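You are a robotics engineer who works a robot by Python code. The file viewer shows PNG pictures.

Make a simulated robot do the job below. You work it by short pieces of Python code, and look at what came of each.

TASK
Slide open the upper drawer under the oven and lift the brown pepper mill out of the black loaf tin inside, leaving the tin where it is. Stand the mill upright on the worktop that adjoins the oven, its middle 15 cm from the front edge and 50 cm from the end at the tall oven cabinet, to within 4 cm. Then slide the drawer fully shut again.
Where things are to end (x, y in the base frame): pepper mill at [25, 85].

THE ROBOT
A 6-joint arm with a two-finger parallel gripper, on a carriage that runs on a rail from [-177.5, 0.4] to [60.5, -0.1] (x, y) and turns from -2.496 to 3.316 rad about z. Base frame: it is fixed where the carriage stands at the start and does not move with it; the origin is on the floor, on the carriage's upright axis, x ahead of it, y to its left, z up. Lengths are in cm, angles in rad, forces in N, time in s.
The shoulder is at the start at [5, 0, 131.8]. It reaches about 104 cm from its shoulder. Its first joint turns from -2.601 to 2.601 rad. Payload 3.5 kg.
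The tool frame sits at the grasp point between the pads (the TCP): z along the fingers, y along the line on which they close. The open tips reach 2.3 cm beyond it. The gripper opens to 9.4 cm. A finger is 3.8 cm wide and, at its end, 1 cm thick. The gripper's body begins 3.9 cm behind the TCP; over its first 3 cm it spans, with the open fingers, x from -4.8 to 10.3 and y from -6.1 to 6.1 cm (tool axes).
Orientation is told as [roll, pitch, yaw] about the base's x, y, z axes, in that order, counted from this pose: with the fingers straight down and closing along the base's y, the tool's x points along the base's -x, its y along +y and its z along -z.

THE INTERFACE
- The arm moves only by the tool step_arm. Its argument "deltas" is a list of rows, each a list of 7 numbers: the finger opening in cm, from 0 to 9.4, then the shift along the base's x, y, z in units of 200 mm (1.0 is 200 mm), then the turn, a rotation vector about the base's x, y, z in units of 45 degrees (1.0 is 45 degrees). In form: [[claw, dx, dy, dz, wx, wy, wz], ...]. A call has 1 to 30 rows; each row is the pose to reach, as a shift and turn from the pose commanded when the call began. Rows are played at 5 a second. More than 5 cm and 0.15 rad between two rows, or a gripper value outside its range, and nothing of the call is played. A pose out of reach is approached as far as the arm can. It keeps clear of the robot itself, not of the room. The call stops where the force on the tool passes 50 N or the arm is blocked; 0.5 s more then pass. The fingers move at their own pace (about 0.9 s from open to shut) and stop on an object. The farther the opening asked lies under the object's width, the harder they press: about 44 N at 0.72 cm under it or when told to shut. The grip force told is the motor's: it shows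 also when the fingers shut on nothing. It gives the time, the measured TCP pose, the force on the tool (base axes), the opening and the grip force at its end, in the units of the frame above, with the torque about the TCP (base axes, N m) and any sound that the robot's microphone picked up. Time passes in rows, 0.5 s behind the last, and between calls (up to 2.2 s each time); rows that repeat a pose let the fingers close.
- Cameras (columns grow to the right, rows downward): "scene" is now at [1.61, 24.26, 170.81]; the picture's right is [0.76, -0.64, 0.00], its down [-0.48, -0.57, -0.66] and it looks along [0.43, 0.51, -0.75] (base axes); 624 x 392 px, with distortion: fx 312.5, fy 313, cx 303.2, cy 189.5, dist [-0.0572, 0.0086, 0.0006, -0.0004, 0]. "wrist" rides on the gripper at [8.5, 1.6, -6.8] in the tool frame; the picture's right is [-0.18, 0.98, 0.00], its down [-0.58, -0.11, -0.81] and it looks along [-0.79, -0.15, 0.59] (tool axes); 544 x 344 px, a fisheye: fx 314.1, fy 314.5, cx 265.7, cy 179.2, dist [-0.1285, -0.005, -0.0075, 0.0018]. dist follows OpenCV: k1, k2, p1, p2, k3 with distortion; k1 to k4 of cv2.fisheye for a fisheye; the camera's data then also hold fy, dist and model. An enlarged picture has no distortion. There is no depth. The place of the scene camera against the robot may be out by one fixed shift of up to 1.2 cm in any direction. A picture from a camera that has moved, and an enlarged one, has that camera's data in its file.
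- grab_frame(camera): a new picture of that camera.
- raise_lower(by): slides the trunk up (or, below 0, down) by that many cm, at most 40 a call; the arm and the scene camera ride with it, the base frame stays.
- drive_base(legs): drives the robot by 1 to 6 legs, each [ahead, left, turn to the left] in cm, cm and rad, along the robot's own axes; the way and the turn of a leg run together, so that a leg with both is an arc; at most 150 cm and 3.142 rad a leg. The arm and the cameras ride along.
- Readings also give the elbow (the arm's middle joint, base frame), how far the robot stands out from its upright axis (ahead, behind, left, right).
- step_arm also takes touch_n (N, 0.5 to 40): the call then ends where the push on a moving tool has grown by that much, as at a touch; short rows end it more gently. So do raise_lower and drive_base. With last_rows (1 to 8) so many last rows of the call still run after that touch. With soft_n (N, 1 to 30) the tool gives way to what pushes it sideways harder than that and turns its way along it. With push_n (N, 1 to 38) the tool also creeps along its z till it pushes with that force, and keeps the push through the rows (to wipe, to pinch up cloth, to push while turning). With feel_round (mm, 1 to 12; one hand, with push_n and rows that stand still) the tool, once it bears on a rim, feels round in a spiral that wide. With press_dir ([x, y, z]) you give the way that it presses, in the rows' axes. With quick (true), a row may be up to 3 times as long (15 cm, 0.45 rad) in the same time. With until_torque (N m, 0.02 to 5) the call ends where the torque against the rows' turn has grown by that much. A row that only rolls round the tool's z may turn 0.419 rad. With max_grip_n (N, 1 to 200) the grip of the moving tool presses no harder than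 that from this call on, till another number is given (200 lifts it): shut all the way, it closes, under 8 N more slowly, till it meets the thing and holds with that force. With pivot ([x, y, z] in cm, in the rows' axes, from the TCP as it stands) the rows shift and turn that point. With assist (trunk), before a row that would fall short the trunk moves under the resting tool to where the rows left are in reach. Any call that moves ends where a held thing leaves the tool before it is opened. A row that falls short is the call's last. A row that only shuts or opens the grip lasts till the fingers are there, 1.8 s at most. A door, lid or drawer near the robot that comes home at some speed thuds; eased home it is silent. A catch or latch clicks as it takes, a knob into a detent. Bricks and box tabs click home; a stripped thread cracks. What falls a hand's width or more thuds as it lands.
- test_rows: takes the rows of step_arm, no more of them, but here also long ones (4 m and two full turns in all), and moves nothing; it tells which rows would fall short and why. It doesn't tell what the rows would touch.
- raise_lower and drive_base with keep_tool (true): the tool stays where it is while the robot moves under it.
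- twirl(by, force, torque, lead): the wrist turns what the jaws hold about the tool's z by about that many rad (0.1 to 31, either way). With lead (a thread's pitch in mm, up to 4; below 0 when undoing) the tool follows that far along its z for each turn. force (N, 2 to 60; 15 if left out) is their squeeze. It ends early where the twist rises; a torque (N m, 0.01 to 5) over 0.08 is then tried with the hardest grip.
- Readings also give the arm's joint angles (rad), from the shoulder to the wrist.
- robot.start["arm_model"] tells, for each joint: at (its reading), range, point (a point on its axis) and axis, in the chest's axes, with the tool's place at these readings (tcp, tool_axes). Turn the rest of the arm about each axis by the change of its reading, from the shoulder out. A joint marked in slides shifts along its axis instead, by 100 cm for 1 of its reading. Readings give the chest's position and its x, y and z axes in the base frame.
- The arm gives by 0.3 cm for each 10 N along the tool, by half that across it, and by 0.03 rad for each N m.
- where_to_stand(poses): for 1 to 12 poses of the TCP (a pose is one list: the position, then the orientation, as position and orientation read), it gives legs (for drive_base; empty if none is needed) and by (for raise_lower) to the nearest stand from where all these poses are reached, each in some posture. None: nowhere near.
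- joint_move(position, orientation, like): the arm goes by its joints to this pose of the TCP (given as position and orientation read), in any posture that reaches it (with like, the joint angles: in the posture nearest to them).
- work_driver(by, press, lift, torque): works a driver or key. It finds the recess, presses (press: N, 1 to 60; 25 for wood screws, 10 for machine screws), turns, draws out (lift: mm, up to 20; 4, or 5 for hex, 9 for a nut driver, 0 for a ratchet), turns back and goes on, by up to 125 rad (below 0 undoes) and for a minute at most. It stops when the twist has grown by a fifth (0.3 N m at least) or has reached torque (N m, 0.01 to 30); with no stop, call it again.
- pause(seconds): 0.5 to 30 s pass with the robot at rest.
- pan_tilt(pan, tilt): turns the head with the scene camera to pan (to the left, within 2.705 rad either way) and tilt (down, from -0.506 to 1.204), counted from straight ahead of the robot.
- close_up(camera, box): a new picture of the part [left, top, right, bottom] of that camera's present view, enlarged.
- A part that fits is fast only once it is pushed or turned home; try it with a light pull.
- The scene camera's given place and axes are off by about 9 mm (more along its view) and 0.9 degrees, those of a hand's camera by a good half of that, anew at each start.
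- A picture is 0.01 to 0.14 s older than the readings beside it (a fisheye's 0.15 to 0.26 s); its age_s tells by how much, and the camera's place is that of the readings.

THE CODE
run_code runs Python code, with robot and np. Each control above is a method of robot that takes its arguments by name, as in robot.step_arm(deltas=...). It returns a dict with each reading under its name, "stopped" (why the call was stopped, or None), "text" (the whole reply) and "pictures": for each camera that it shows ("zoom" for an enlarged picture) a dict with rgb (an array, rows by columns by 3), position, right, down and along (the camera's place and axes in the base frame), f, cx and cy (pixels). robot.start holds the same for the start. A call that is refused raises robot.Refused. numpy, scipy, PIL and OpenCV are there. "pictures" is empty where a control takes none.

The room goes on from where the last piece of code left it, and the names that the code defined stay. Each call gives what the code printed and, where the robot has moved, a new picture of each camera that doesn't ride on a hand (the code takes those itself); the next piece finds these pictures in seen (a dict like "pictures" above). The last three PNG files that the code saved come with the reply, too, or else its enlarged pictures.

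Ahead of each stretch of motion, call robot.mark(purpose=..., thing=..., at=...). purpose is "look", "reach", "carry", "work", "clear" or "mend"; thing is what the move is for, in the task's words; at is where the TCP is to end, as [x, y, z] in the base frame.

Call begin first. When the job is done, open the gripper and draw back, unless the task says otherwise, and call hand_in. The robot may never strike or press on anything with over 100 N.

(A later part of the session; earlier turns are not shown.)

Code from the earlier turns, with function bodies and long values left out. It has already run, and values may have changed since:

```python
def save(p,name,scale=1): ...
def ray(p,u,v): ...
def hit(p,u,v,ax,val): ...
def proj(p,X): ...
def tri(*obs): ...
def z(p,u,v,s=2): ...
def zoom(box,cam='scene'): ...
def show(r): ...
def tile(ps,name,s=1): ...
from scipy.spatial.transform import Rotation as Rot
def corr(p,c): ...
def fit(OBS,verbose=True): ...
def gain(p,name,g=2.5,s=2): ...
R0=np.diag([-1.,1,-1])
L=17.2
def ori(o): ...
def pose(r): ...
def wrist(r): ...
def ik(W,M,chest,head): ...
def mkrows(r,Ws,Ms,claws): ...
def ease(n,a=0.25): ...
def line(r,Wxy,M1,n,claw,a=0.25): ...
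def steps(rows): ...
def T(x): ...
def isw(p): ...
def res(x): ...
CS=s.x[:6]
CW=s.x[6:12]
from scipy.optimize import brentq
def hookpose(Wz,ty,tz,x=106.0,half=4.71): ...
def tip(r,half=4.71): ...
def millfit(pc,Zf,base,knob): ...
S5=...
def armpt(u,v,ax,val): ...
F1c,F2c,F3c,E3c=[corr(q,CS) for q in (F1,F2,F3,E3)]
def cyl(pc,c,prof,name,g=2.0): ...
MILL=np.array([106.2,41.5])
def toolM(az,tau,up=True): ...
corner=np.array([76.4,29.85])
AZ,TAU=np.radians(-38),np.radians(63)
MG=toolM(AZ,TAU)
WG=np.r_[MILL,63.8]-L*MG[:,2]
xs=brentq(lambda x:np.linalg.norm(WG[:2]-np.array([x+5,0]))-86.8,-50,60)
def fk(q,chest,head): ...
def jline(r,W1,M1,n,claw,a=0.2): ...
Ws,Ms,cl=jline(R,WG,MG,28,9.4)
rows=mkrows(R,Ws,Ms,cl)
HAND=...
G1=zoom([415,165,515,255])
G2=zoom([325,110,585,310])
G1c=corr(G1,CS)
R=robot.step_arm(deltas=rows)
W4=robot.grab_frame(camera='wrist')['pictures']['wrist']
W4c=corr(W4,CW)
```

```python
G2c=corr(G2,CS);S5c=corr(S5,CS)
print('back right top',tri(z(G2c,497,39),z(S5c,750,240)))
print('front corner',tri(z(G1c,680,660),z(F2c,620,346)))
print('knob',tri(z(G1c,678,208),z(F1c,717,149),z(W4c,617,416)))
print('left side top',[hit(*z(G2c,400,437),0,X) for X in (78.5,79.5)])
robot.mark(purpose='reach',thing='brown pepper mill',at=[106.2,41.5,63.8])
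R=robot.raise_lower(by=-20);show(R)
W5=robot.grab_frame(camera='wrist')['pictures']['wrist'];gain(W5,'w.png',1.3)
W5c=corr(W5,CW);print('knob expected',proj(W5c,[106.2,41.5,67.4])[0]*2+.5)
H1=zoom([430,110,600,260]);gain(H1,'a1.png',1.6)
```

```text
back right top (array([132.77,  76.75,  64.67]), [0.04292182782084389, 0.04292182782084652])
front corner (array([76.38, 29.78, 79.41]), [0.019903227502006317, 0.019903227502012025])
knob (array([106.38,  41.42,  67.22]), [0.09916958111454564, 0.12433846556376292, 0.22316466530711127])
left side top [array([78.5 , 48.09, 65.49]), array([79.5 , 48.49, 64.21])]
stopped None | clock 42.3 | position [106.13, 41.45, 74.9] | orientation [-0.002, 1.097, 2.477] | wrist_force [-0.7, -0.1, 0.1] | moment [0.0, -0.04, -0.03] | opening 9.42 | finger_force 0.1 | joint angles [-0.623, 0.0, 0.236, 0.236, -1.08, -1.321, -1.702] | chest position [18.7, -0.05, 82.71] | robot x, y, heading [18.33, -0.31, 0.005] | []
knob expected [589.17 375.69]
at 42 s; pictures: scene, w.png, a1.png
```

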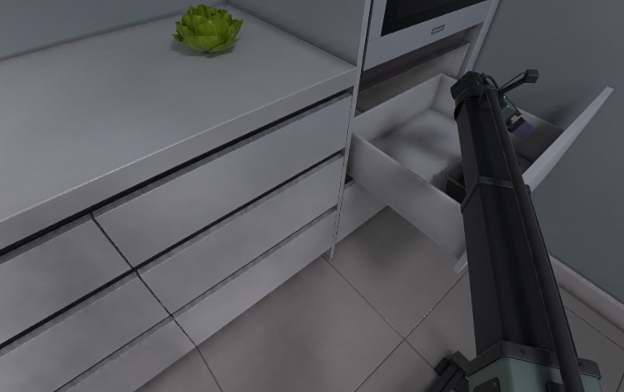

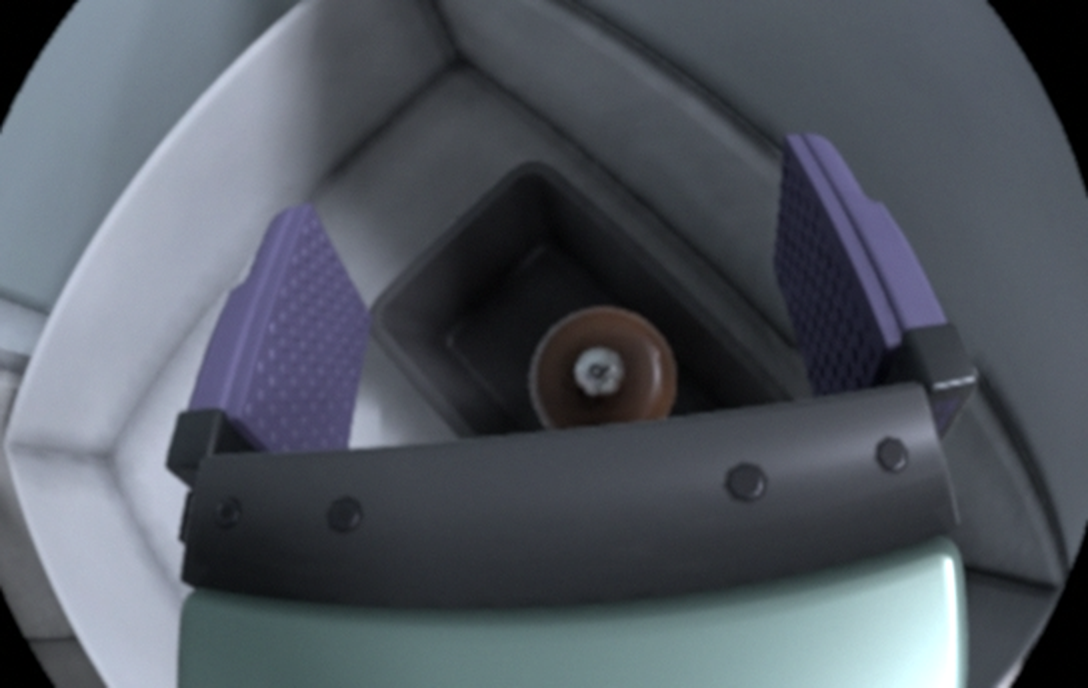

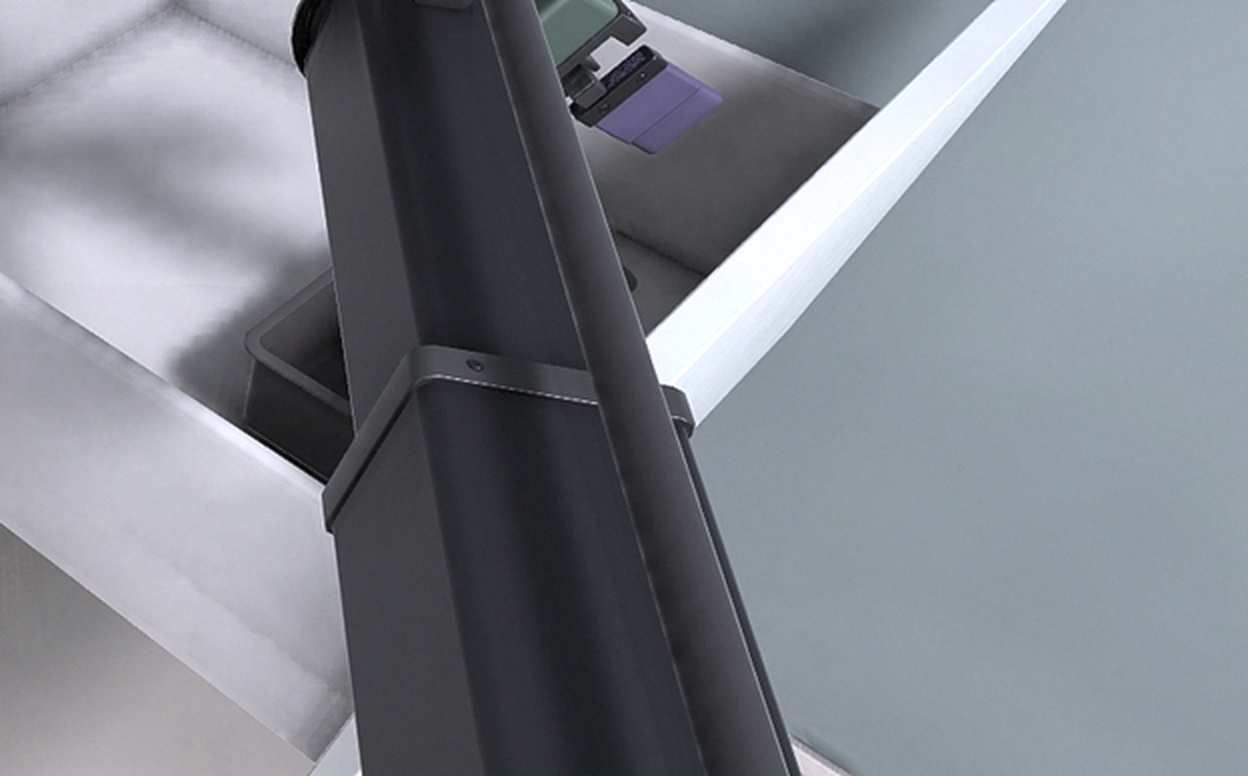

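```python
R=robot.raise_lower(by=round(63.7-R['position'][2],2),touch_n=5);show(R)
W6=robot.grab_frame(camera='wrist')['pictures']['wrist'];gain(W6,'w.png',1.3)
W6c=corr(W6,CW);print('knob expected',proj(W6c,[106.2,41.5,67.4])[0]*2+.5)
H2=zoom([430,60,600,210]);gain(H2,'a1.png',1.6)
```

```text
stopped None | clock 49.7 | position [106.23, 41.49, 63.68] | orientation [-0.002, 1.095, 2.479] | wrist_force [0.7, -0.2, 0.2] | moment [0.04, -0.02, 0.0] | opening 9.42 | finger_force 0.0 | joint angles [-0.623, 0.0, 0.236, 0.236, -1.079, -1.321, -1.702] | chest position [18.82, 0.02, 71.56] | robot x, y, heading [18.33, -0.31, 0.005] | []
knob expected [509.65 242.99]
at 50 s; pictures: scene, w.png, a1.png
```

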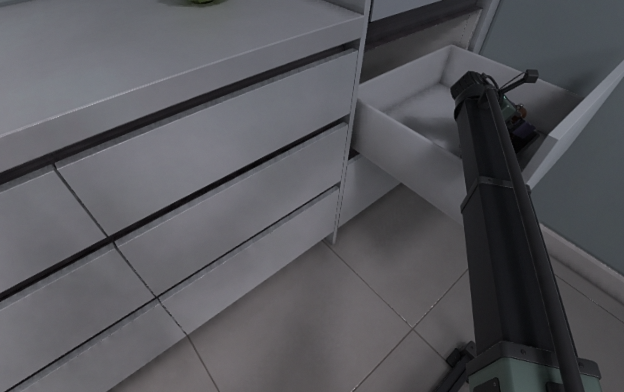

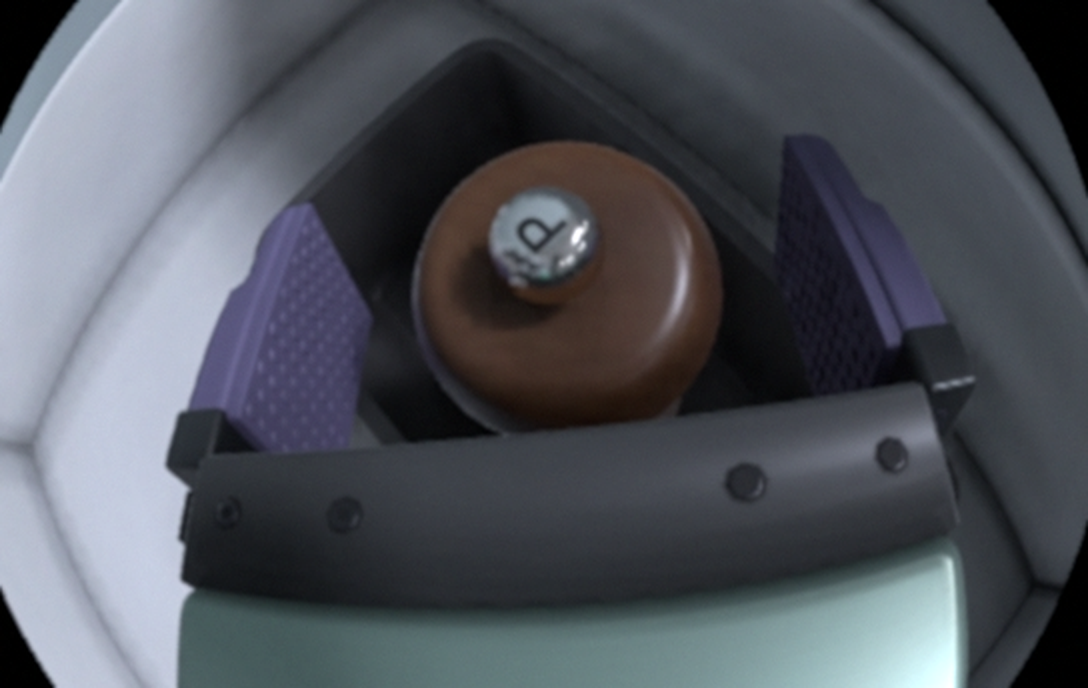

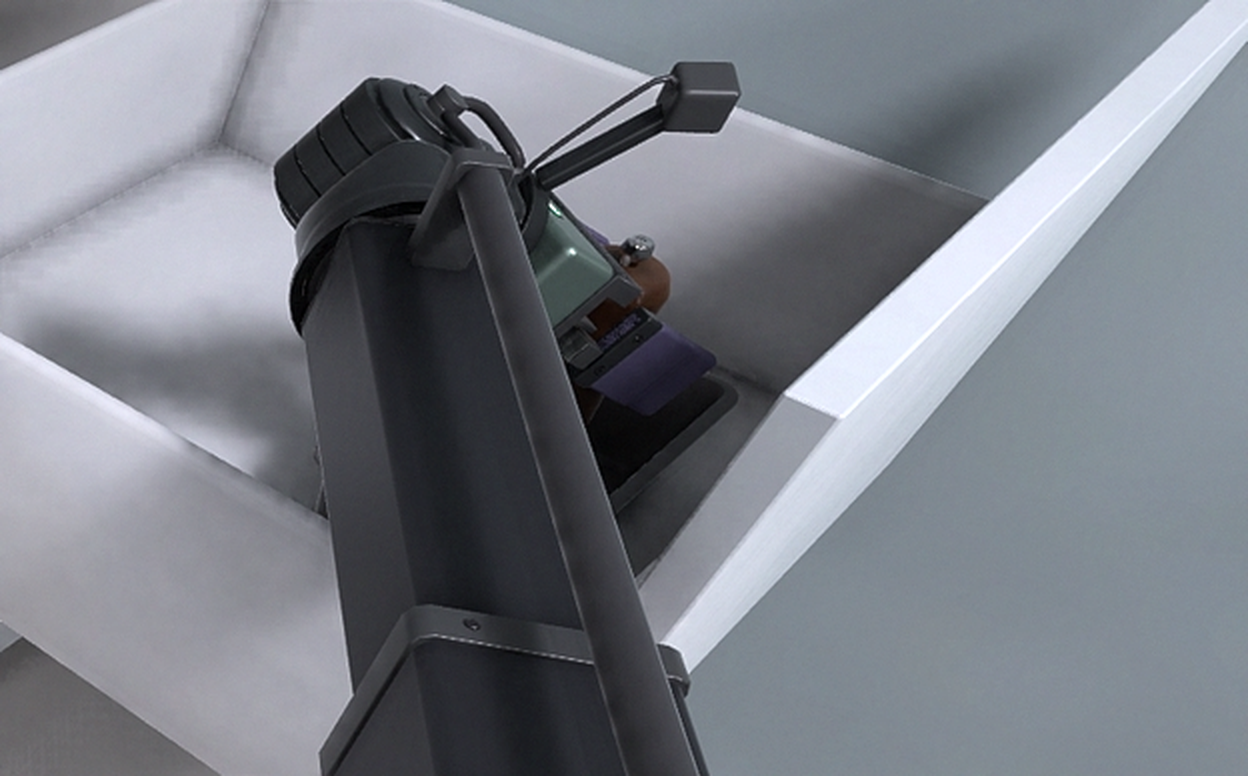

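```python
p,M=pose(R)
k=hit(*z(W6c,545,238),2,67.5);print('knob in tool',M.T@(k-p))
off=0.3*M[:,1]/20
rows=[[c,float(off[0]*f),float(off[1]*f),0,0,0,0] for c,f in ((7.5,0.6),(6,1),(0,1),(0,1),(0,1))]
R=robot.step_arm(deltas=rows,max_grip_n=35);show(R)
Rg=R
W7=robot.grab_frame(camera='wrist')['pictures']['wrist'];gain(W7,'w.png',1.3)
if 4.0<R['opening']<5.5 and R['finger_force']>20:
    robot.mark(purpose='carry',thing='brown pepper mill',at=[106,41.3,103.6])
    R=robot.raise_lower(by=40);show(R)
    W8=robot.grab_frame(camera='wrist')['pictures']['wrist'];gain(W8,'w2.png',1.3)
    H3=zoom([420,60,610,260]);gain(H3,'a1.png',1.6)
```

```text
knob in tool [ 3.36  0.45 -1.81]
stopped None | clock 52.8 | position [106.33, 41.29, 63.67] | orientation [0.004, 1.1, 2.481] | wrist_force [-0.9, 0.6, 0.1] | moment [-0.07, 0.02, 0.02] | opening 4.68 | finger_force 32.0 | joint angles [-0.621, 0.0, 0.234, 0.234, -1.084, -1.321, -1.702] | chest position [18.55, -0.17, 71.44] | robot x, y, heading [18.33, -0.31, 0.005] | ['mean force: [-0.1, -0.09, 0.49]', "joints allow a turn about the tool's z of: [4.712, -1.222]"]
stopped None | clock 57.6 | position [106.24, 41.18, 103.69] | orientation [-0.001, 1.101, 2.477] | wrist_force [-1.1, -0.4, -2.0] | moment [-0.01, -0.02, -0.01] | opening 4.68 | finger_force 31.4 | joint angles [-0.621, 0.0, 0.234, 0.234, -1.084, -1.319, -1.702] | chest position [18.68, -0.08, 111.46] | robot x, y, heading [18.33, -0.31, 0.005] | []
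at 58 s; pictures: scene, w.png, w2.png, a1.png
```

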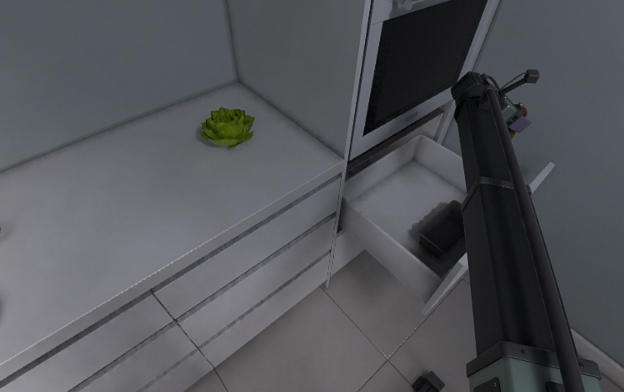

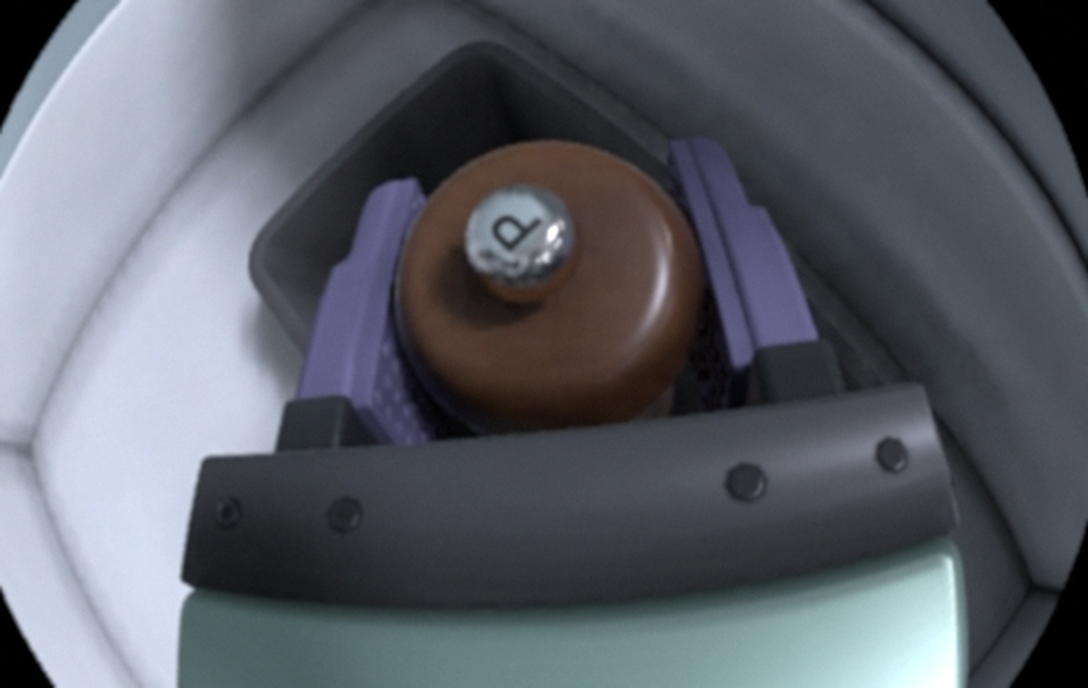

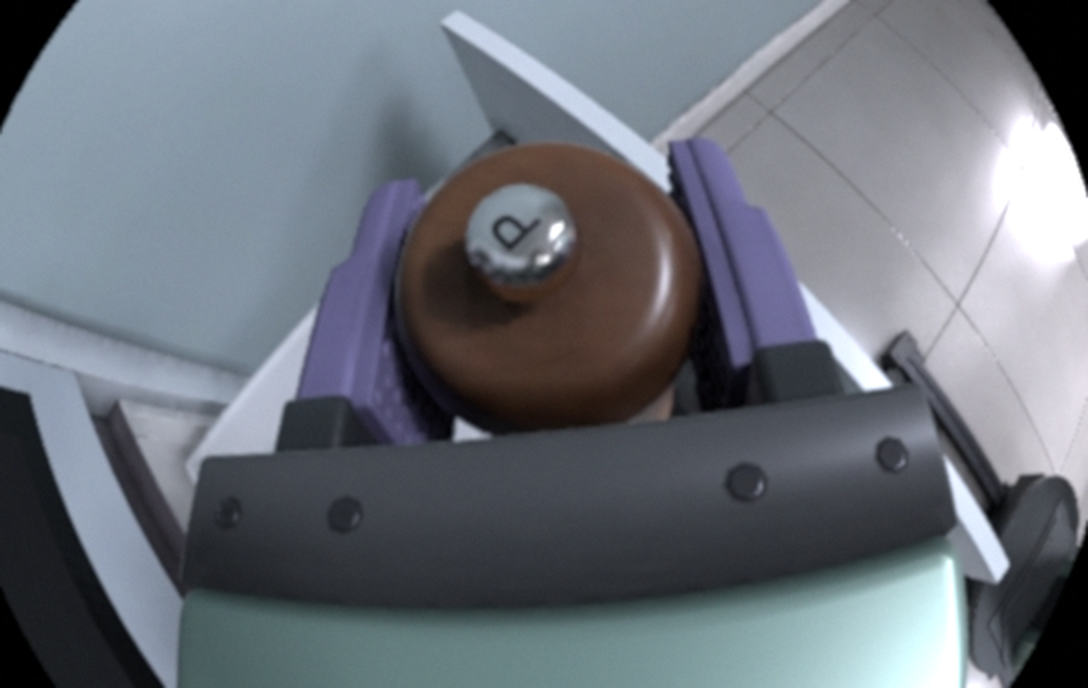

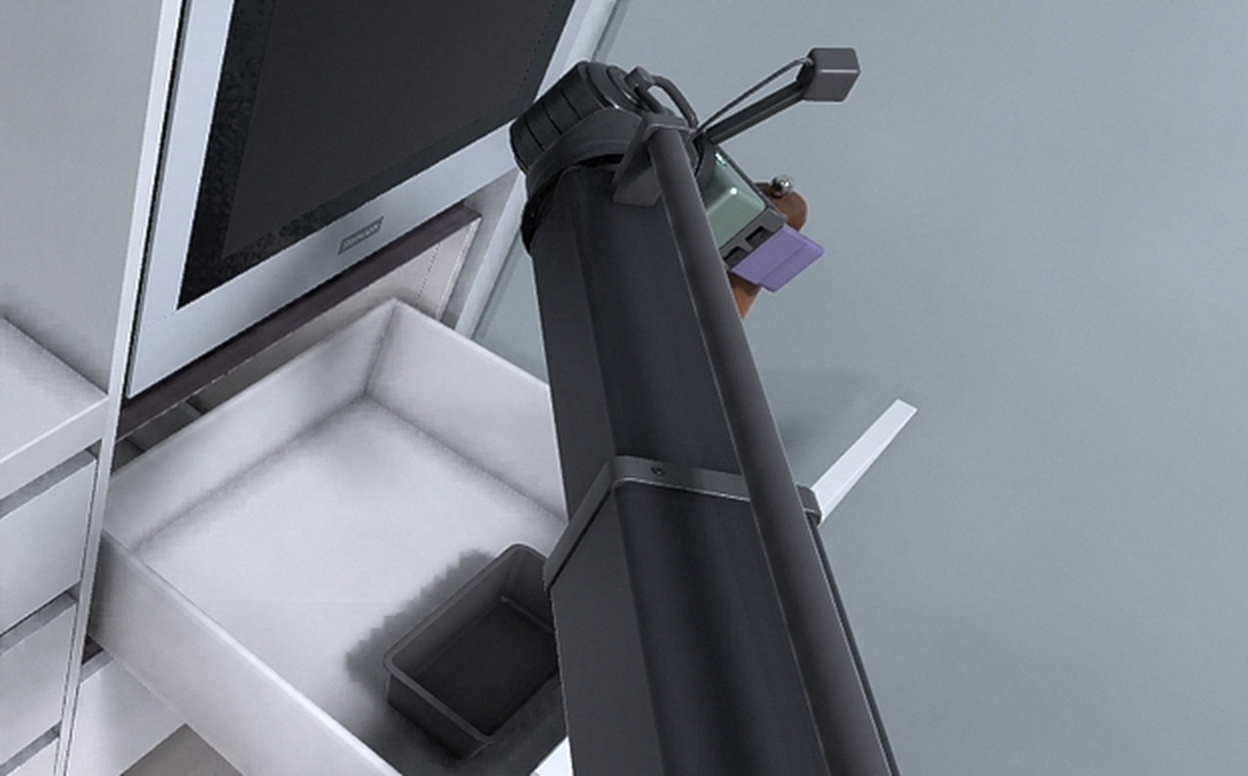

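```python
W0=wrist(R);p0,M0=pose(R);az0=np.arctan2(M0[1,2],M0[0,2]);az1=np.radians(52)
M1=Rot.from_rotvec([0,0,az1-az0]).as_matrix()@M0
TGT=np.array([24.7,85.0]);Wt=TGT-L*M1[:2,2];ctrl=np.array([38,45.])
tt=np.linspace(0,1,400)
Wp=((1-tt)**2)[:,None]*W0[:2]+(2*tt*(1-tt))[:,None]*ctrl+(tt**2)[:,None]*Wt
azs=az0+(az1-az0)*tt**1.2
Tp=Wp+L*np.sin(TAU)*np.c_[np.cos(azs),np.sin(azs)]
sl=np.r_[0,np.cumsum(np.linalg.norm(np.diff(Tp,axis=0),axis=1))];sl/=sl[-1]
ts=np.interp(ease(30,0.25),sl,tt)
Ws=[np.r_[np.interp(t,tt,Wp[:,0]),np.interp(t,tt,Wp[:,1]),W0[2]] for t in ts]
Ms=[Rot.from_rotvec([0,0,np.interp(t,tt,azs)-az0]).as_matrix()@M0 for t in ts]
rows=mkrows(R,Ws,Ms,[0]*30);print(steps(rows))
def dcab(P): return np.hypot(np.maximum(74.3-P[:,0],0),np.maximum(69.7-P[:,1],0)).min()
print('hand to cabinet',min(dcab(W+L*M[:,2]+HAND@M.T) for W,M in zip(Ws,Ms)),'wrist',dcab(np.array(Ws)))
print(np.array([ik(W,M,R['chest position'],0) for W,M in zip(Ws,Ms)])[::5])
t=robot.test_rows(deltas=rows)['text'];print(t)
if t.startswith('every') and steps(rows)[0]<5:
    robot.mark(purpose='carry',thing='brown pepper mill',at=[24.7,85,99.6])
    R=robot.step_arm(deltas=rows);show(R)
    S6=robot.grab_frame(camera='scene')['pictures']['scene'];save(S6,'s.png',2)
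    W9=robot.grab_frame(camera='wrist')['pictures']['wrist'];gain(W9,'w.png',1.0)
```

```text
(np.float64(3.948741606691028), 0.07237294205455827)
hand to cabinet 13.682167581930724 wrist 19.153043116435036
[[-0.63 86.13 -1.08 -1.32 -1.7 ]
 [-0.72 75.68 -1.08 -1.29 -1.72]
 [-0.95 62.4  -1.07 -1.23 -1.75]
 [-1.24 57.81 -1.06 -1.19 -1.78]
 [-1.5  61.66 -1.04 -1.1  -1.83]
 [-1.65 69.98 -0.98 -0.95 -1.95]]
every row is in reach
stopped None | clock 61.0 | position [62.41, 53.22, 103.72] | orientation [-0.007, 1.098, 3.137] | wrist_force [0.3, 0.2, -1.5] | moment [0.03, -0.01, 0.0] | opening 4.68 | finger_force 32.0 | joint angles [-1.155, 0.0, 0.091, 0.091, -1.061, -1.203, -1.766] | chest position [18.65, -0.01, 111.46] | robot x, y, heading [18.34, -0.31, 0.005] | ["out of reach, approached as far as the arm can: row 15 (row 15: the arm can't take that pose from this posture; short by 2.0 cm and 0.035 rad)", "joints allow a turn about the tool's z of: [4.712, -1.222]"]
at 61 s; pictures: scene, s.png, w.png
```

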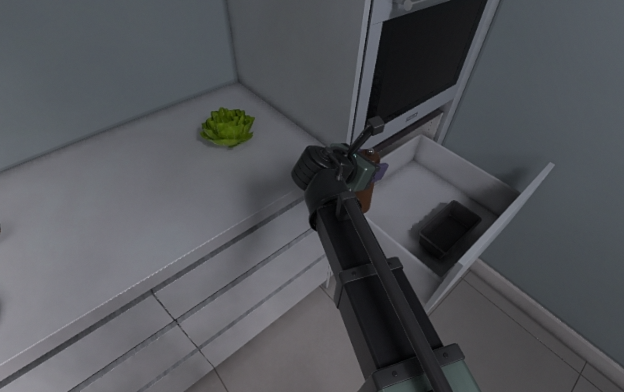

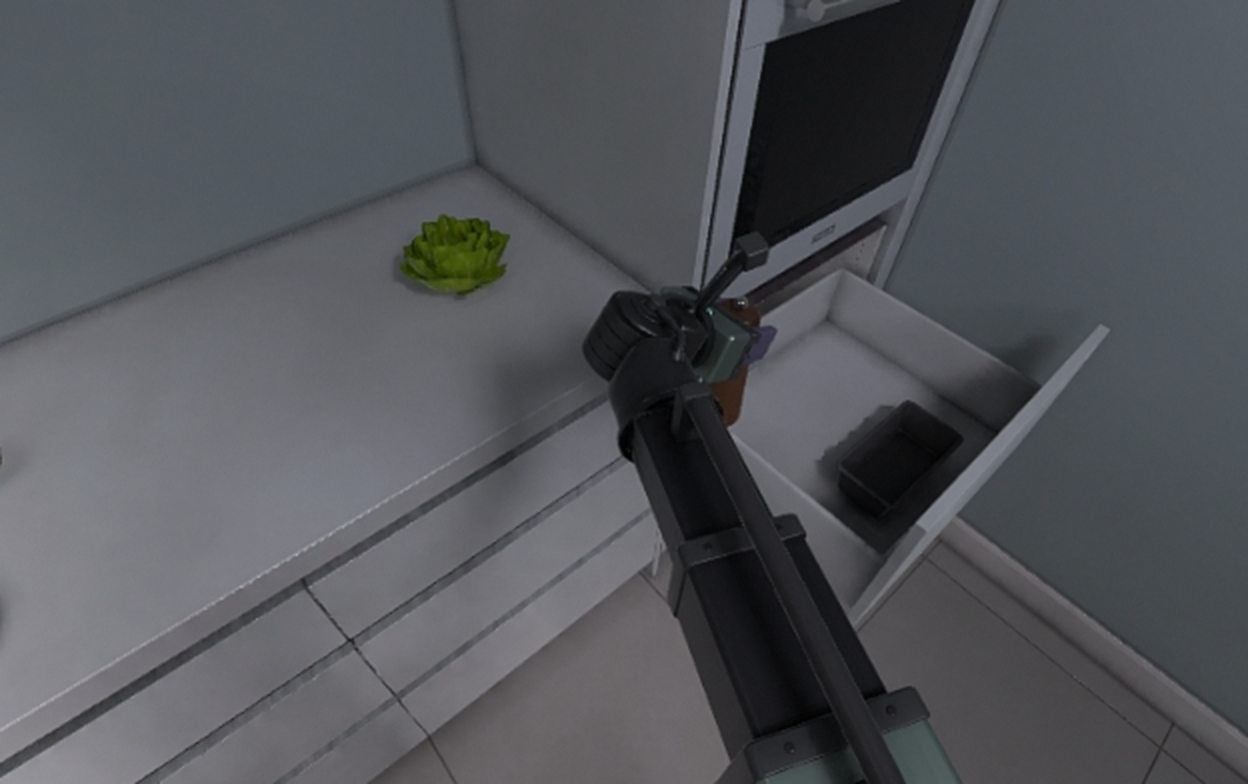

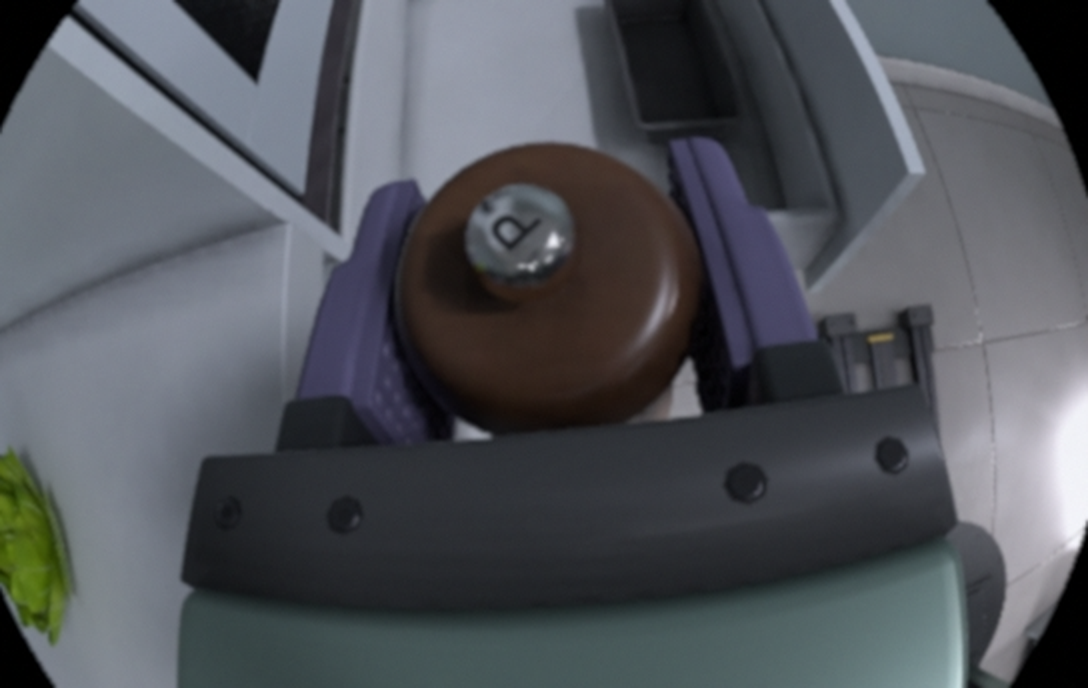

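```python
print(R['text'])
print(np.array([ik(W,M,R['chest position'],0) for W,M in zip(Ws,Ms)])[12:18])
Wc=wrist(R)
Ws2=[np.r_[W[:2],Wc[2]] for W in Ws[14:]]
rows=mkrows(R,Ws2,Ms[14:],[0]*16);print(steps(rows))
print(robot.test_rows(deltas=rows)['text'])
print(robot.where_to_stand(poses=[list(Ws2[-1]+L*Ms[-1][:,2])+list(Rot.from_matrix(Ms[-1]@R0.T).as_euler('xyz'))])['text'])
```

```text
clock: 61.0
position: [62.41, 53.22, 103.72]
orientation: [-0.007, 1.098, 3.137]
wrist_force: [0.3, 0.2, -1.5]
moment: [0.03, -0.01, 0.0]
opening: 4.68
finger_force: 32.0
joint angles: [-1.155, 0.0, 0.091, 0.091, -1.061, -1.203, -1.766]
elbow: [43.21, 44.02, 111.78]
out of reach, approached as far as the arm can: row 15 (row 15: the arm can't take that pose from this posture; short by 2.0 cm and 0.035 rad)
joints allow a turn about the tool's z of: [4.712, -1.222]
trunk travel left (down, up): [-64.0, 33.0]
robot x, y, heading: [18.34, -0.31, 0.005]
stands out: [62.8, 217.3, 58.0, 21.9]
chest position: [18.65, -0.01, 111.46]
chest axes: [[1.0, 0.003, -0.0002], [-0.003, 1.0, -0.0001], [0.0002, 0.0001, 1.0]]
head pan, tilt: [0.871, 0.845]
[[-1.06 59.38 -1.07 -1.21 -1.76]
 [-1.12 58.46 -1.06 -1.2  -1.77]
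 [-1.18 57.92 -1.06 -1.19 -1.77]
 [-1.24 57.75 -1.06 -1.18 -1.78]
 [-1.3  57.93 -1.06 -1.17 -1.79]
 [-1.35 58.43 -1.05 -1.16 -1.79]]
(np.float64(3.94874160669102), 0.07237294205455871)
would fall short: row 5, 6, 7, 8, 9, 10, 11, 12 (row 5: the arm can't take that pose from this posture; short by 3.1 cm and 0.052 rad; no clear posture reaches the last pose from here; with assist the robot looks for a place from which the rows are in reach)
legs: []
by: 0.0
at 61 s; pictures: scene
```

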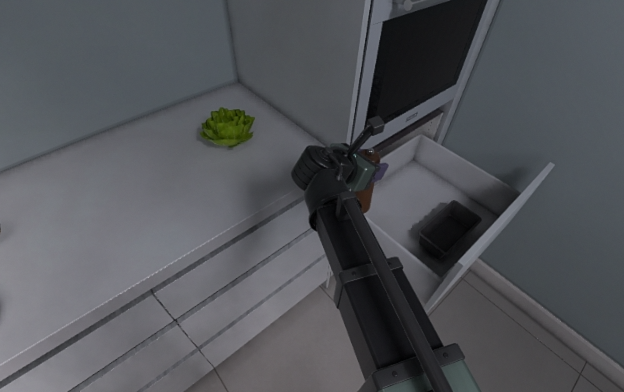

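```python
print(np.array(rows)[:,3]*20)
for dz in (-0.2,-0.1,-0.05,-0.02,0,0.02,0.05,0.1,0.2):
    rr=[r[:3]+[r[3]+dz/20]+r[4:] for r in rows]
    print(dz,robot.test_rows(deltas=rr)['text'][:150])
```

```text
[0.05 0.05 0.05 0.05 0.05 0.05 0.05 0.05 0.05 0.05 0.05 0.05 0.05 0.05
 0.05 0.05]
-0.2 would fall short: row 2, 3, 4, 5, 6, 7, 8, 9, 10, 11, 12, 13, 14, 15, 16 (row 2: the arm can't take that pose from this posture; short by 1.0 cm and 0
-0.1 would fall short: row 3, 4, 5, 6, 7, 8, 9, 10, 11, 12, 13, 15 (row 3: the arm can't take that pose from this posture; short by 2.0 cm and 0.035 rad; n
-0.05 would fall short: row 4, 5, 6, 7, 8, 9, 10, 11, 12, 13 (row 4: the arm can't take that pose from this posture; short by 2.0 cm and 0.035 rad; no clear
-0.02 would fall short: row 5, 6, 7, 8, 9, 10, 11, 12 (row 5: the arm can't take that pose from this posture; short by 4.1 cm and 0.07 rad; no clear posture
0 would fall short: row 5, 6, 7, 8, 9, 10, 11, 12 (row 5: the arm can't take that pose from this posture; short by 3.1 cm and 0.052 rad; no clear postur
0.02 would fall short: row 5, 6, 7, 8, 9, 10, 11, 12 (row 5: the arm can't take that pose from this posture; short by 2.1 cm and 0.035 rad; no clear postur
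0.05 would fall short: row 5, 6, 7, 9, 10, 11 (row 5: the arm can't take that pose from this posture; short by 1.1 cm and 0.017 rad; no clear posture reach
0.1 every row is in reach
0.2 every row is in reach
at 61 s; pictures: scene
```

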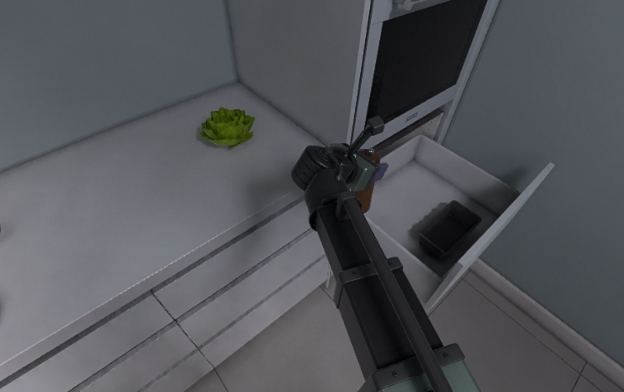

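```python
def centre(rows,rng=np.arange(-0.6,0.81,0.1)):
    def sh(dz): return [r[:3]+[float(r[3]+dz/20*min(1,(i+1)/2))]+r[4:] for i,r in enumerate(rows)]
    ok=[dz for dz in rng if robot.test_rows(deltas=sh(dz))['text'].startswith('every')]
    print('height offsets that pass',np.array(ok))
    return sh(float(np.mean(ok))) if ok else None
p0,M0=pose(R);Wc=wrist(R);azc=np.arctan2(M0[1,2],M0[0,2])
i0=np.argmin(np.linalg.norm(Wp-Wc[:2],axis=1))
ts=np.interp(sl[i0]+(1-sl[i0])*ease(20,0.3),sl,tt)
Ws=[np.r_[np.interp(t,tt,Wp[:,0]),np.interp(t,tt,Wp[:,1]),Wc[2]] for t in ts]
Ms=[Rot.from_rotvec([0,0,np.interp(t,tt,azs)-azc]).as_matrix()@M0 for t in ts]
rows=centre(mkrows(R,Ws,Ms,[0]*20));print(steps(rows))
robot.mark(purpose='carry',thing='brown pepper mill',at=[24.7,85,99.6])
R=robot.step_arm(deltas=rows);show(R)
S6=robot.grab_frame(camera='scene')['pictures']['scene']
u,v=proj(corr(S6,CS),np.array(R['position'])-[0,0,8])[0]
J1=zoom([max(0,u-70),v-55,u+70,v+55]);gain(J1,'a1.png',1.3)
W9=robot.grab_frame(camera='wrist')['pictures']['wrist'];gain(W9,'w.png',1.0)
```

```text
height offsets that pass [0.1 0.2 0.3 0.4]
(np.float64(3.2178880907436724), 0.05926808113216393)
stopped None | clock 65.6 | position [24.79, 85.09, 103.64] | orientation [-0.001, 1.101, -2.233] | wrist_force [-0.5, -0.5, -1.3] | moment [0.01, -0.02, 0.01] | opening 4.68 | finger_force 32.6 | joint angles [-1.681, 0.0, 0.168, 0.168, -0.941, -0.88, -2.005] | chest position [18.64, -0.0, 111.46] | robot x, y, heading [18.33, -0.3, 0.005] | ["joints allow a turn about the tool's z of: [4.887, -0.873]"]
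at 66 s; pictures: scene, a1.png, w.png
```

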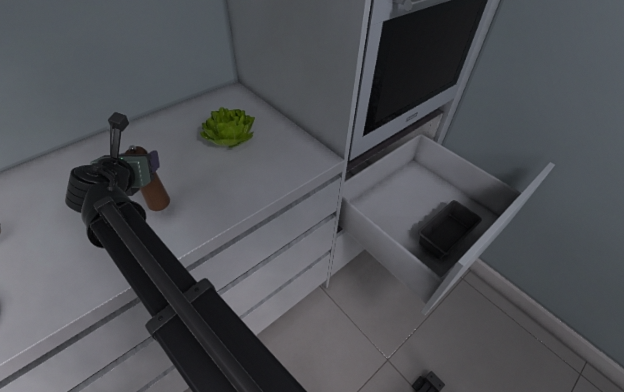

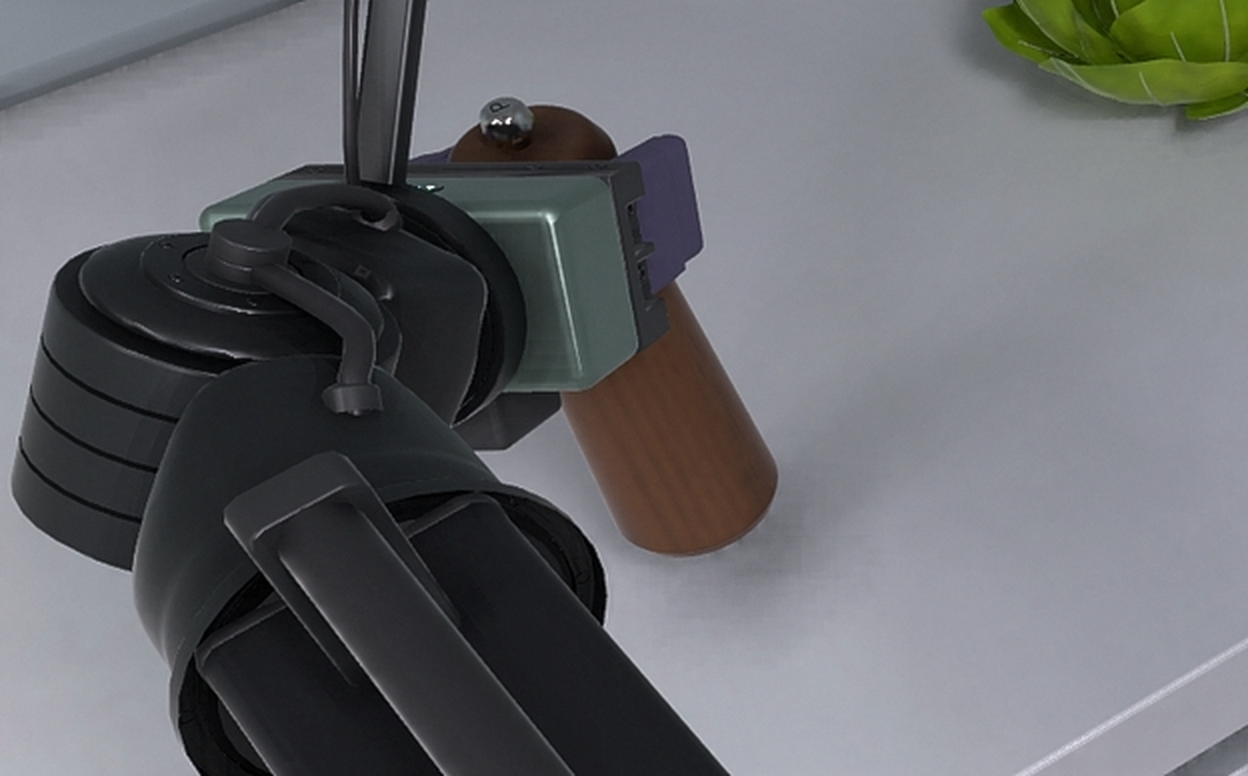

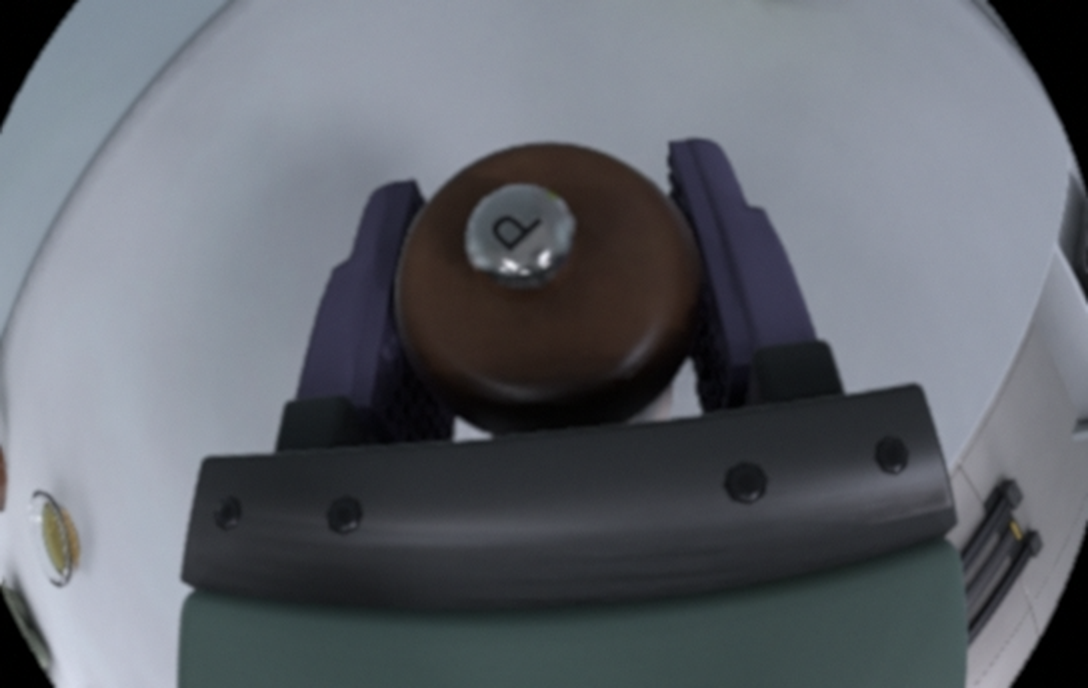

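```python
J1c=corr(J1,CS);p,M=pose(R)
print('knob exp',proj(J1c,p+[0,0,3.7])[0]*2+.5)
cyl(J1c,p[:2],[(p[2]-12.9,2.9),(p[2]-13.4,2.9),(p[2]+3.7,0.75)],'a1.png',1.3)
print('worktop edge',hit(*z(J1c,1130,708),1,70.0),hit(*z(J1c,1245,640),1,70.0))
```

```text
knob exp [501.47 125.  ]
worktop edge [32.92 70.   86.76] [37.54 70.   86.75]
at 66 s; pictures: a1.png
```

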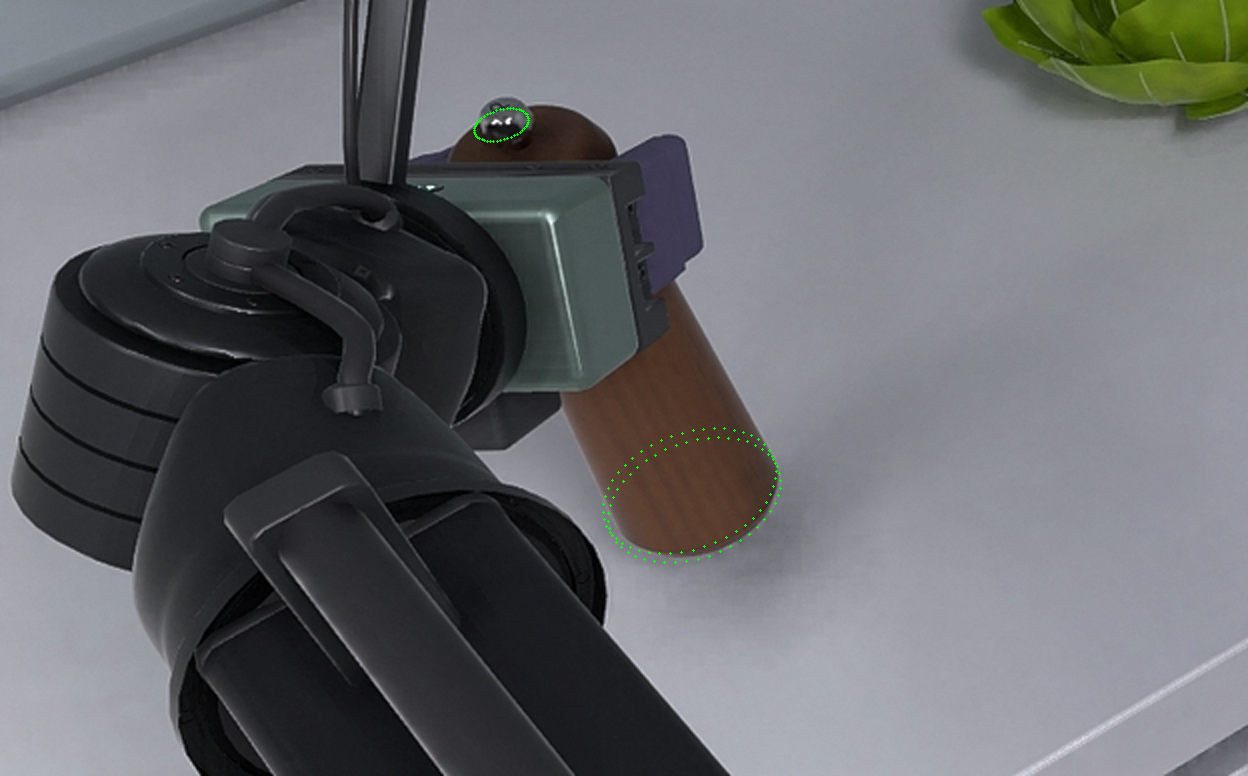

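```python
R=robot.raise_lower(by=-4.2,touch_n=3);show(R)
J2=zoom([max(0,u-70),v-55,u+70,v+55]);gain(J2,'a1.png',1.3)
```

```text
stopped the force on the tool changed by as much as was asked; the commanded pose is now the measured one | clock 68.2 | position [24.81, 85.13, 100.56] | orientation [-0.001, 1.101, -2.232] | wrist_force [-0.2, 0.1, 2.4] | moment [0.01, -0.06, 0.0] | opening 4.68 | finger_force 31.7 | joint angles [-1.681, 0.0, 0.168, 0.168, -0.941, -0.88, -2.005] | chest position [18.65, -0.11, 108.44] | robot x, y, heading [18.33, -0.31, 0.005] | ['stopped: the force on the tool changed by as much as was asked; the commanded pose is now the measured one']
at 68 s; pictures: scene, a1.png
```

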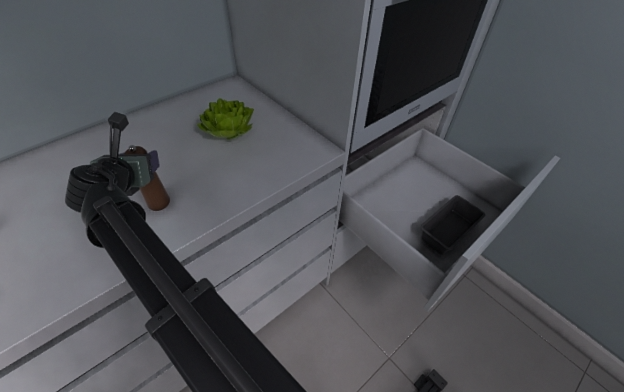

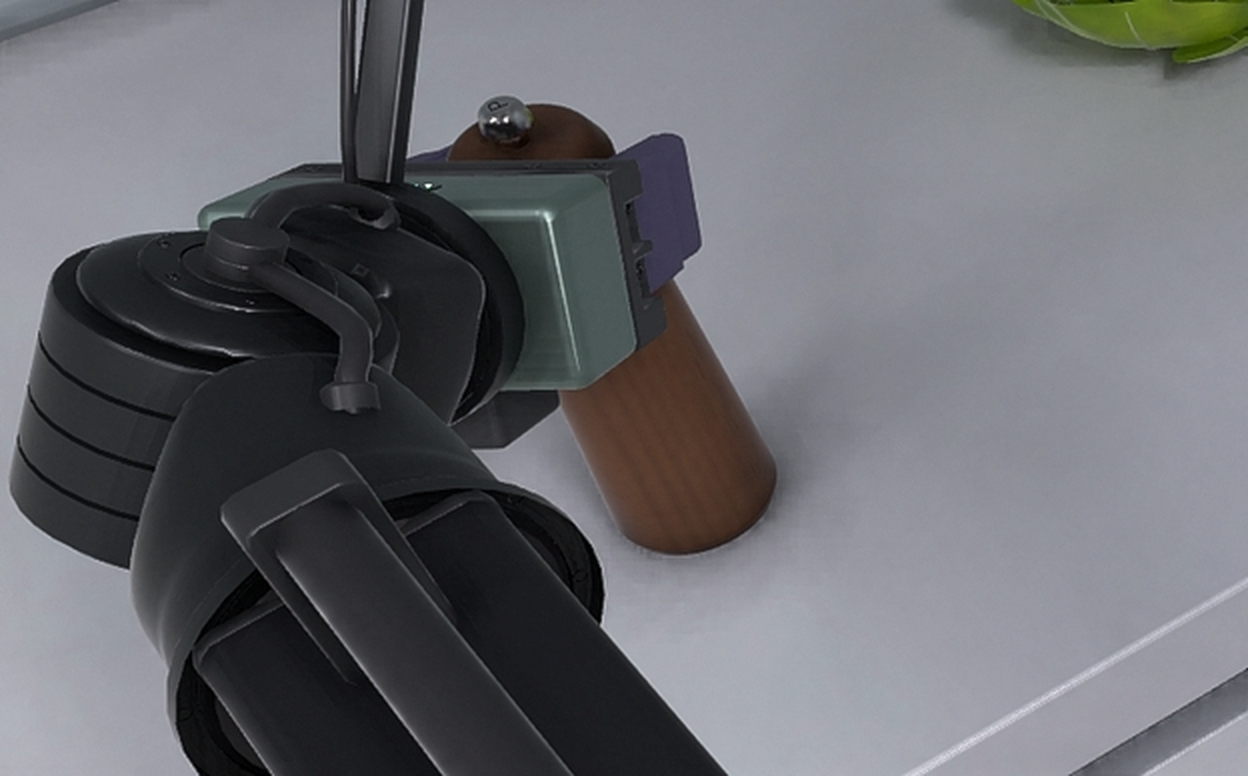

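```python
p0,M0=pose(R);back=-M0[:2,2]/np.linalg.norm(M0[:2,2])
c1=back*9;e=back*7+np.array([1.5,-13.])
path=[2*t*(1-t)*c1+t*t*e for t in ease(10,0.3)]
rows=[[9.4,0,0,0,0,0,0]]+[[9.4,float(q[0]/20),float(q[1]/20),0,0,0,0] for q in path]
FING=np.array([[x,y,zz] for x in(-1.9,1.9) for y in(-4.7,4.7) for zz in np.linspace(-3.9,2.3,7)])
print('finger to mill axis',min(np.linalg.norm((FING@M0.T)[:,:2]+q,axis=1).min() for q in path))
rows=centre(rows);rows[0][3]=0.0;print(steps(rows))
robot.mark(purpose='clear',thing='brown pepper mill',at=[float(p0[0]+e[0]),float(p0[1]+e[1]),100.6])
R=robot.step_arm(deltas=rows);show(R)
K1=zoom([90,100,230,230]);gain(K1,'a1.png',1.3)
W10=robot.grab_frame(camera='wrist')['pictures']['wrist'];gain(W10,'w.png',1.0)
```

```text
finger to mill axis 4.374259755354055
height offsets that pass [-0.2 -0.1 -0.   0.1  0.2]
(np.float64(2.6354391253590004), 0.0)
stopped None | clock 71.5 | position [21.85, 66.55, 100.55] | orientation [0.0, 1.102, -2.234] | wrist_force [-0.2, -0.1, -0.1] | moment [-0.02, -0.01, 0.01] | opening 9.42 | finger_force 0.1 | joint angles [-1.77, 0.0, 0.079, 0.079, -0.981, -0.953, -1.941] | chest position [18.65, -0.09, 108.46] | robot x, y, heading [18.33, -0.31, 0.005] | ["joints allow a turn about the tool's z of: [4.887, -1.047]"]
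at 71 s; pictures: scene, a1.png, w.png
```

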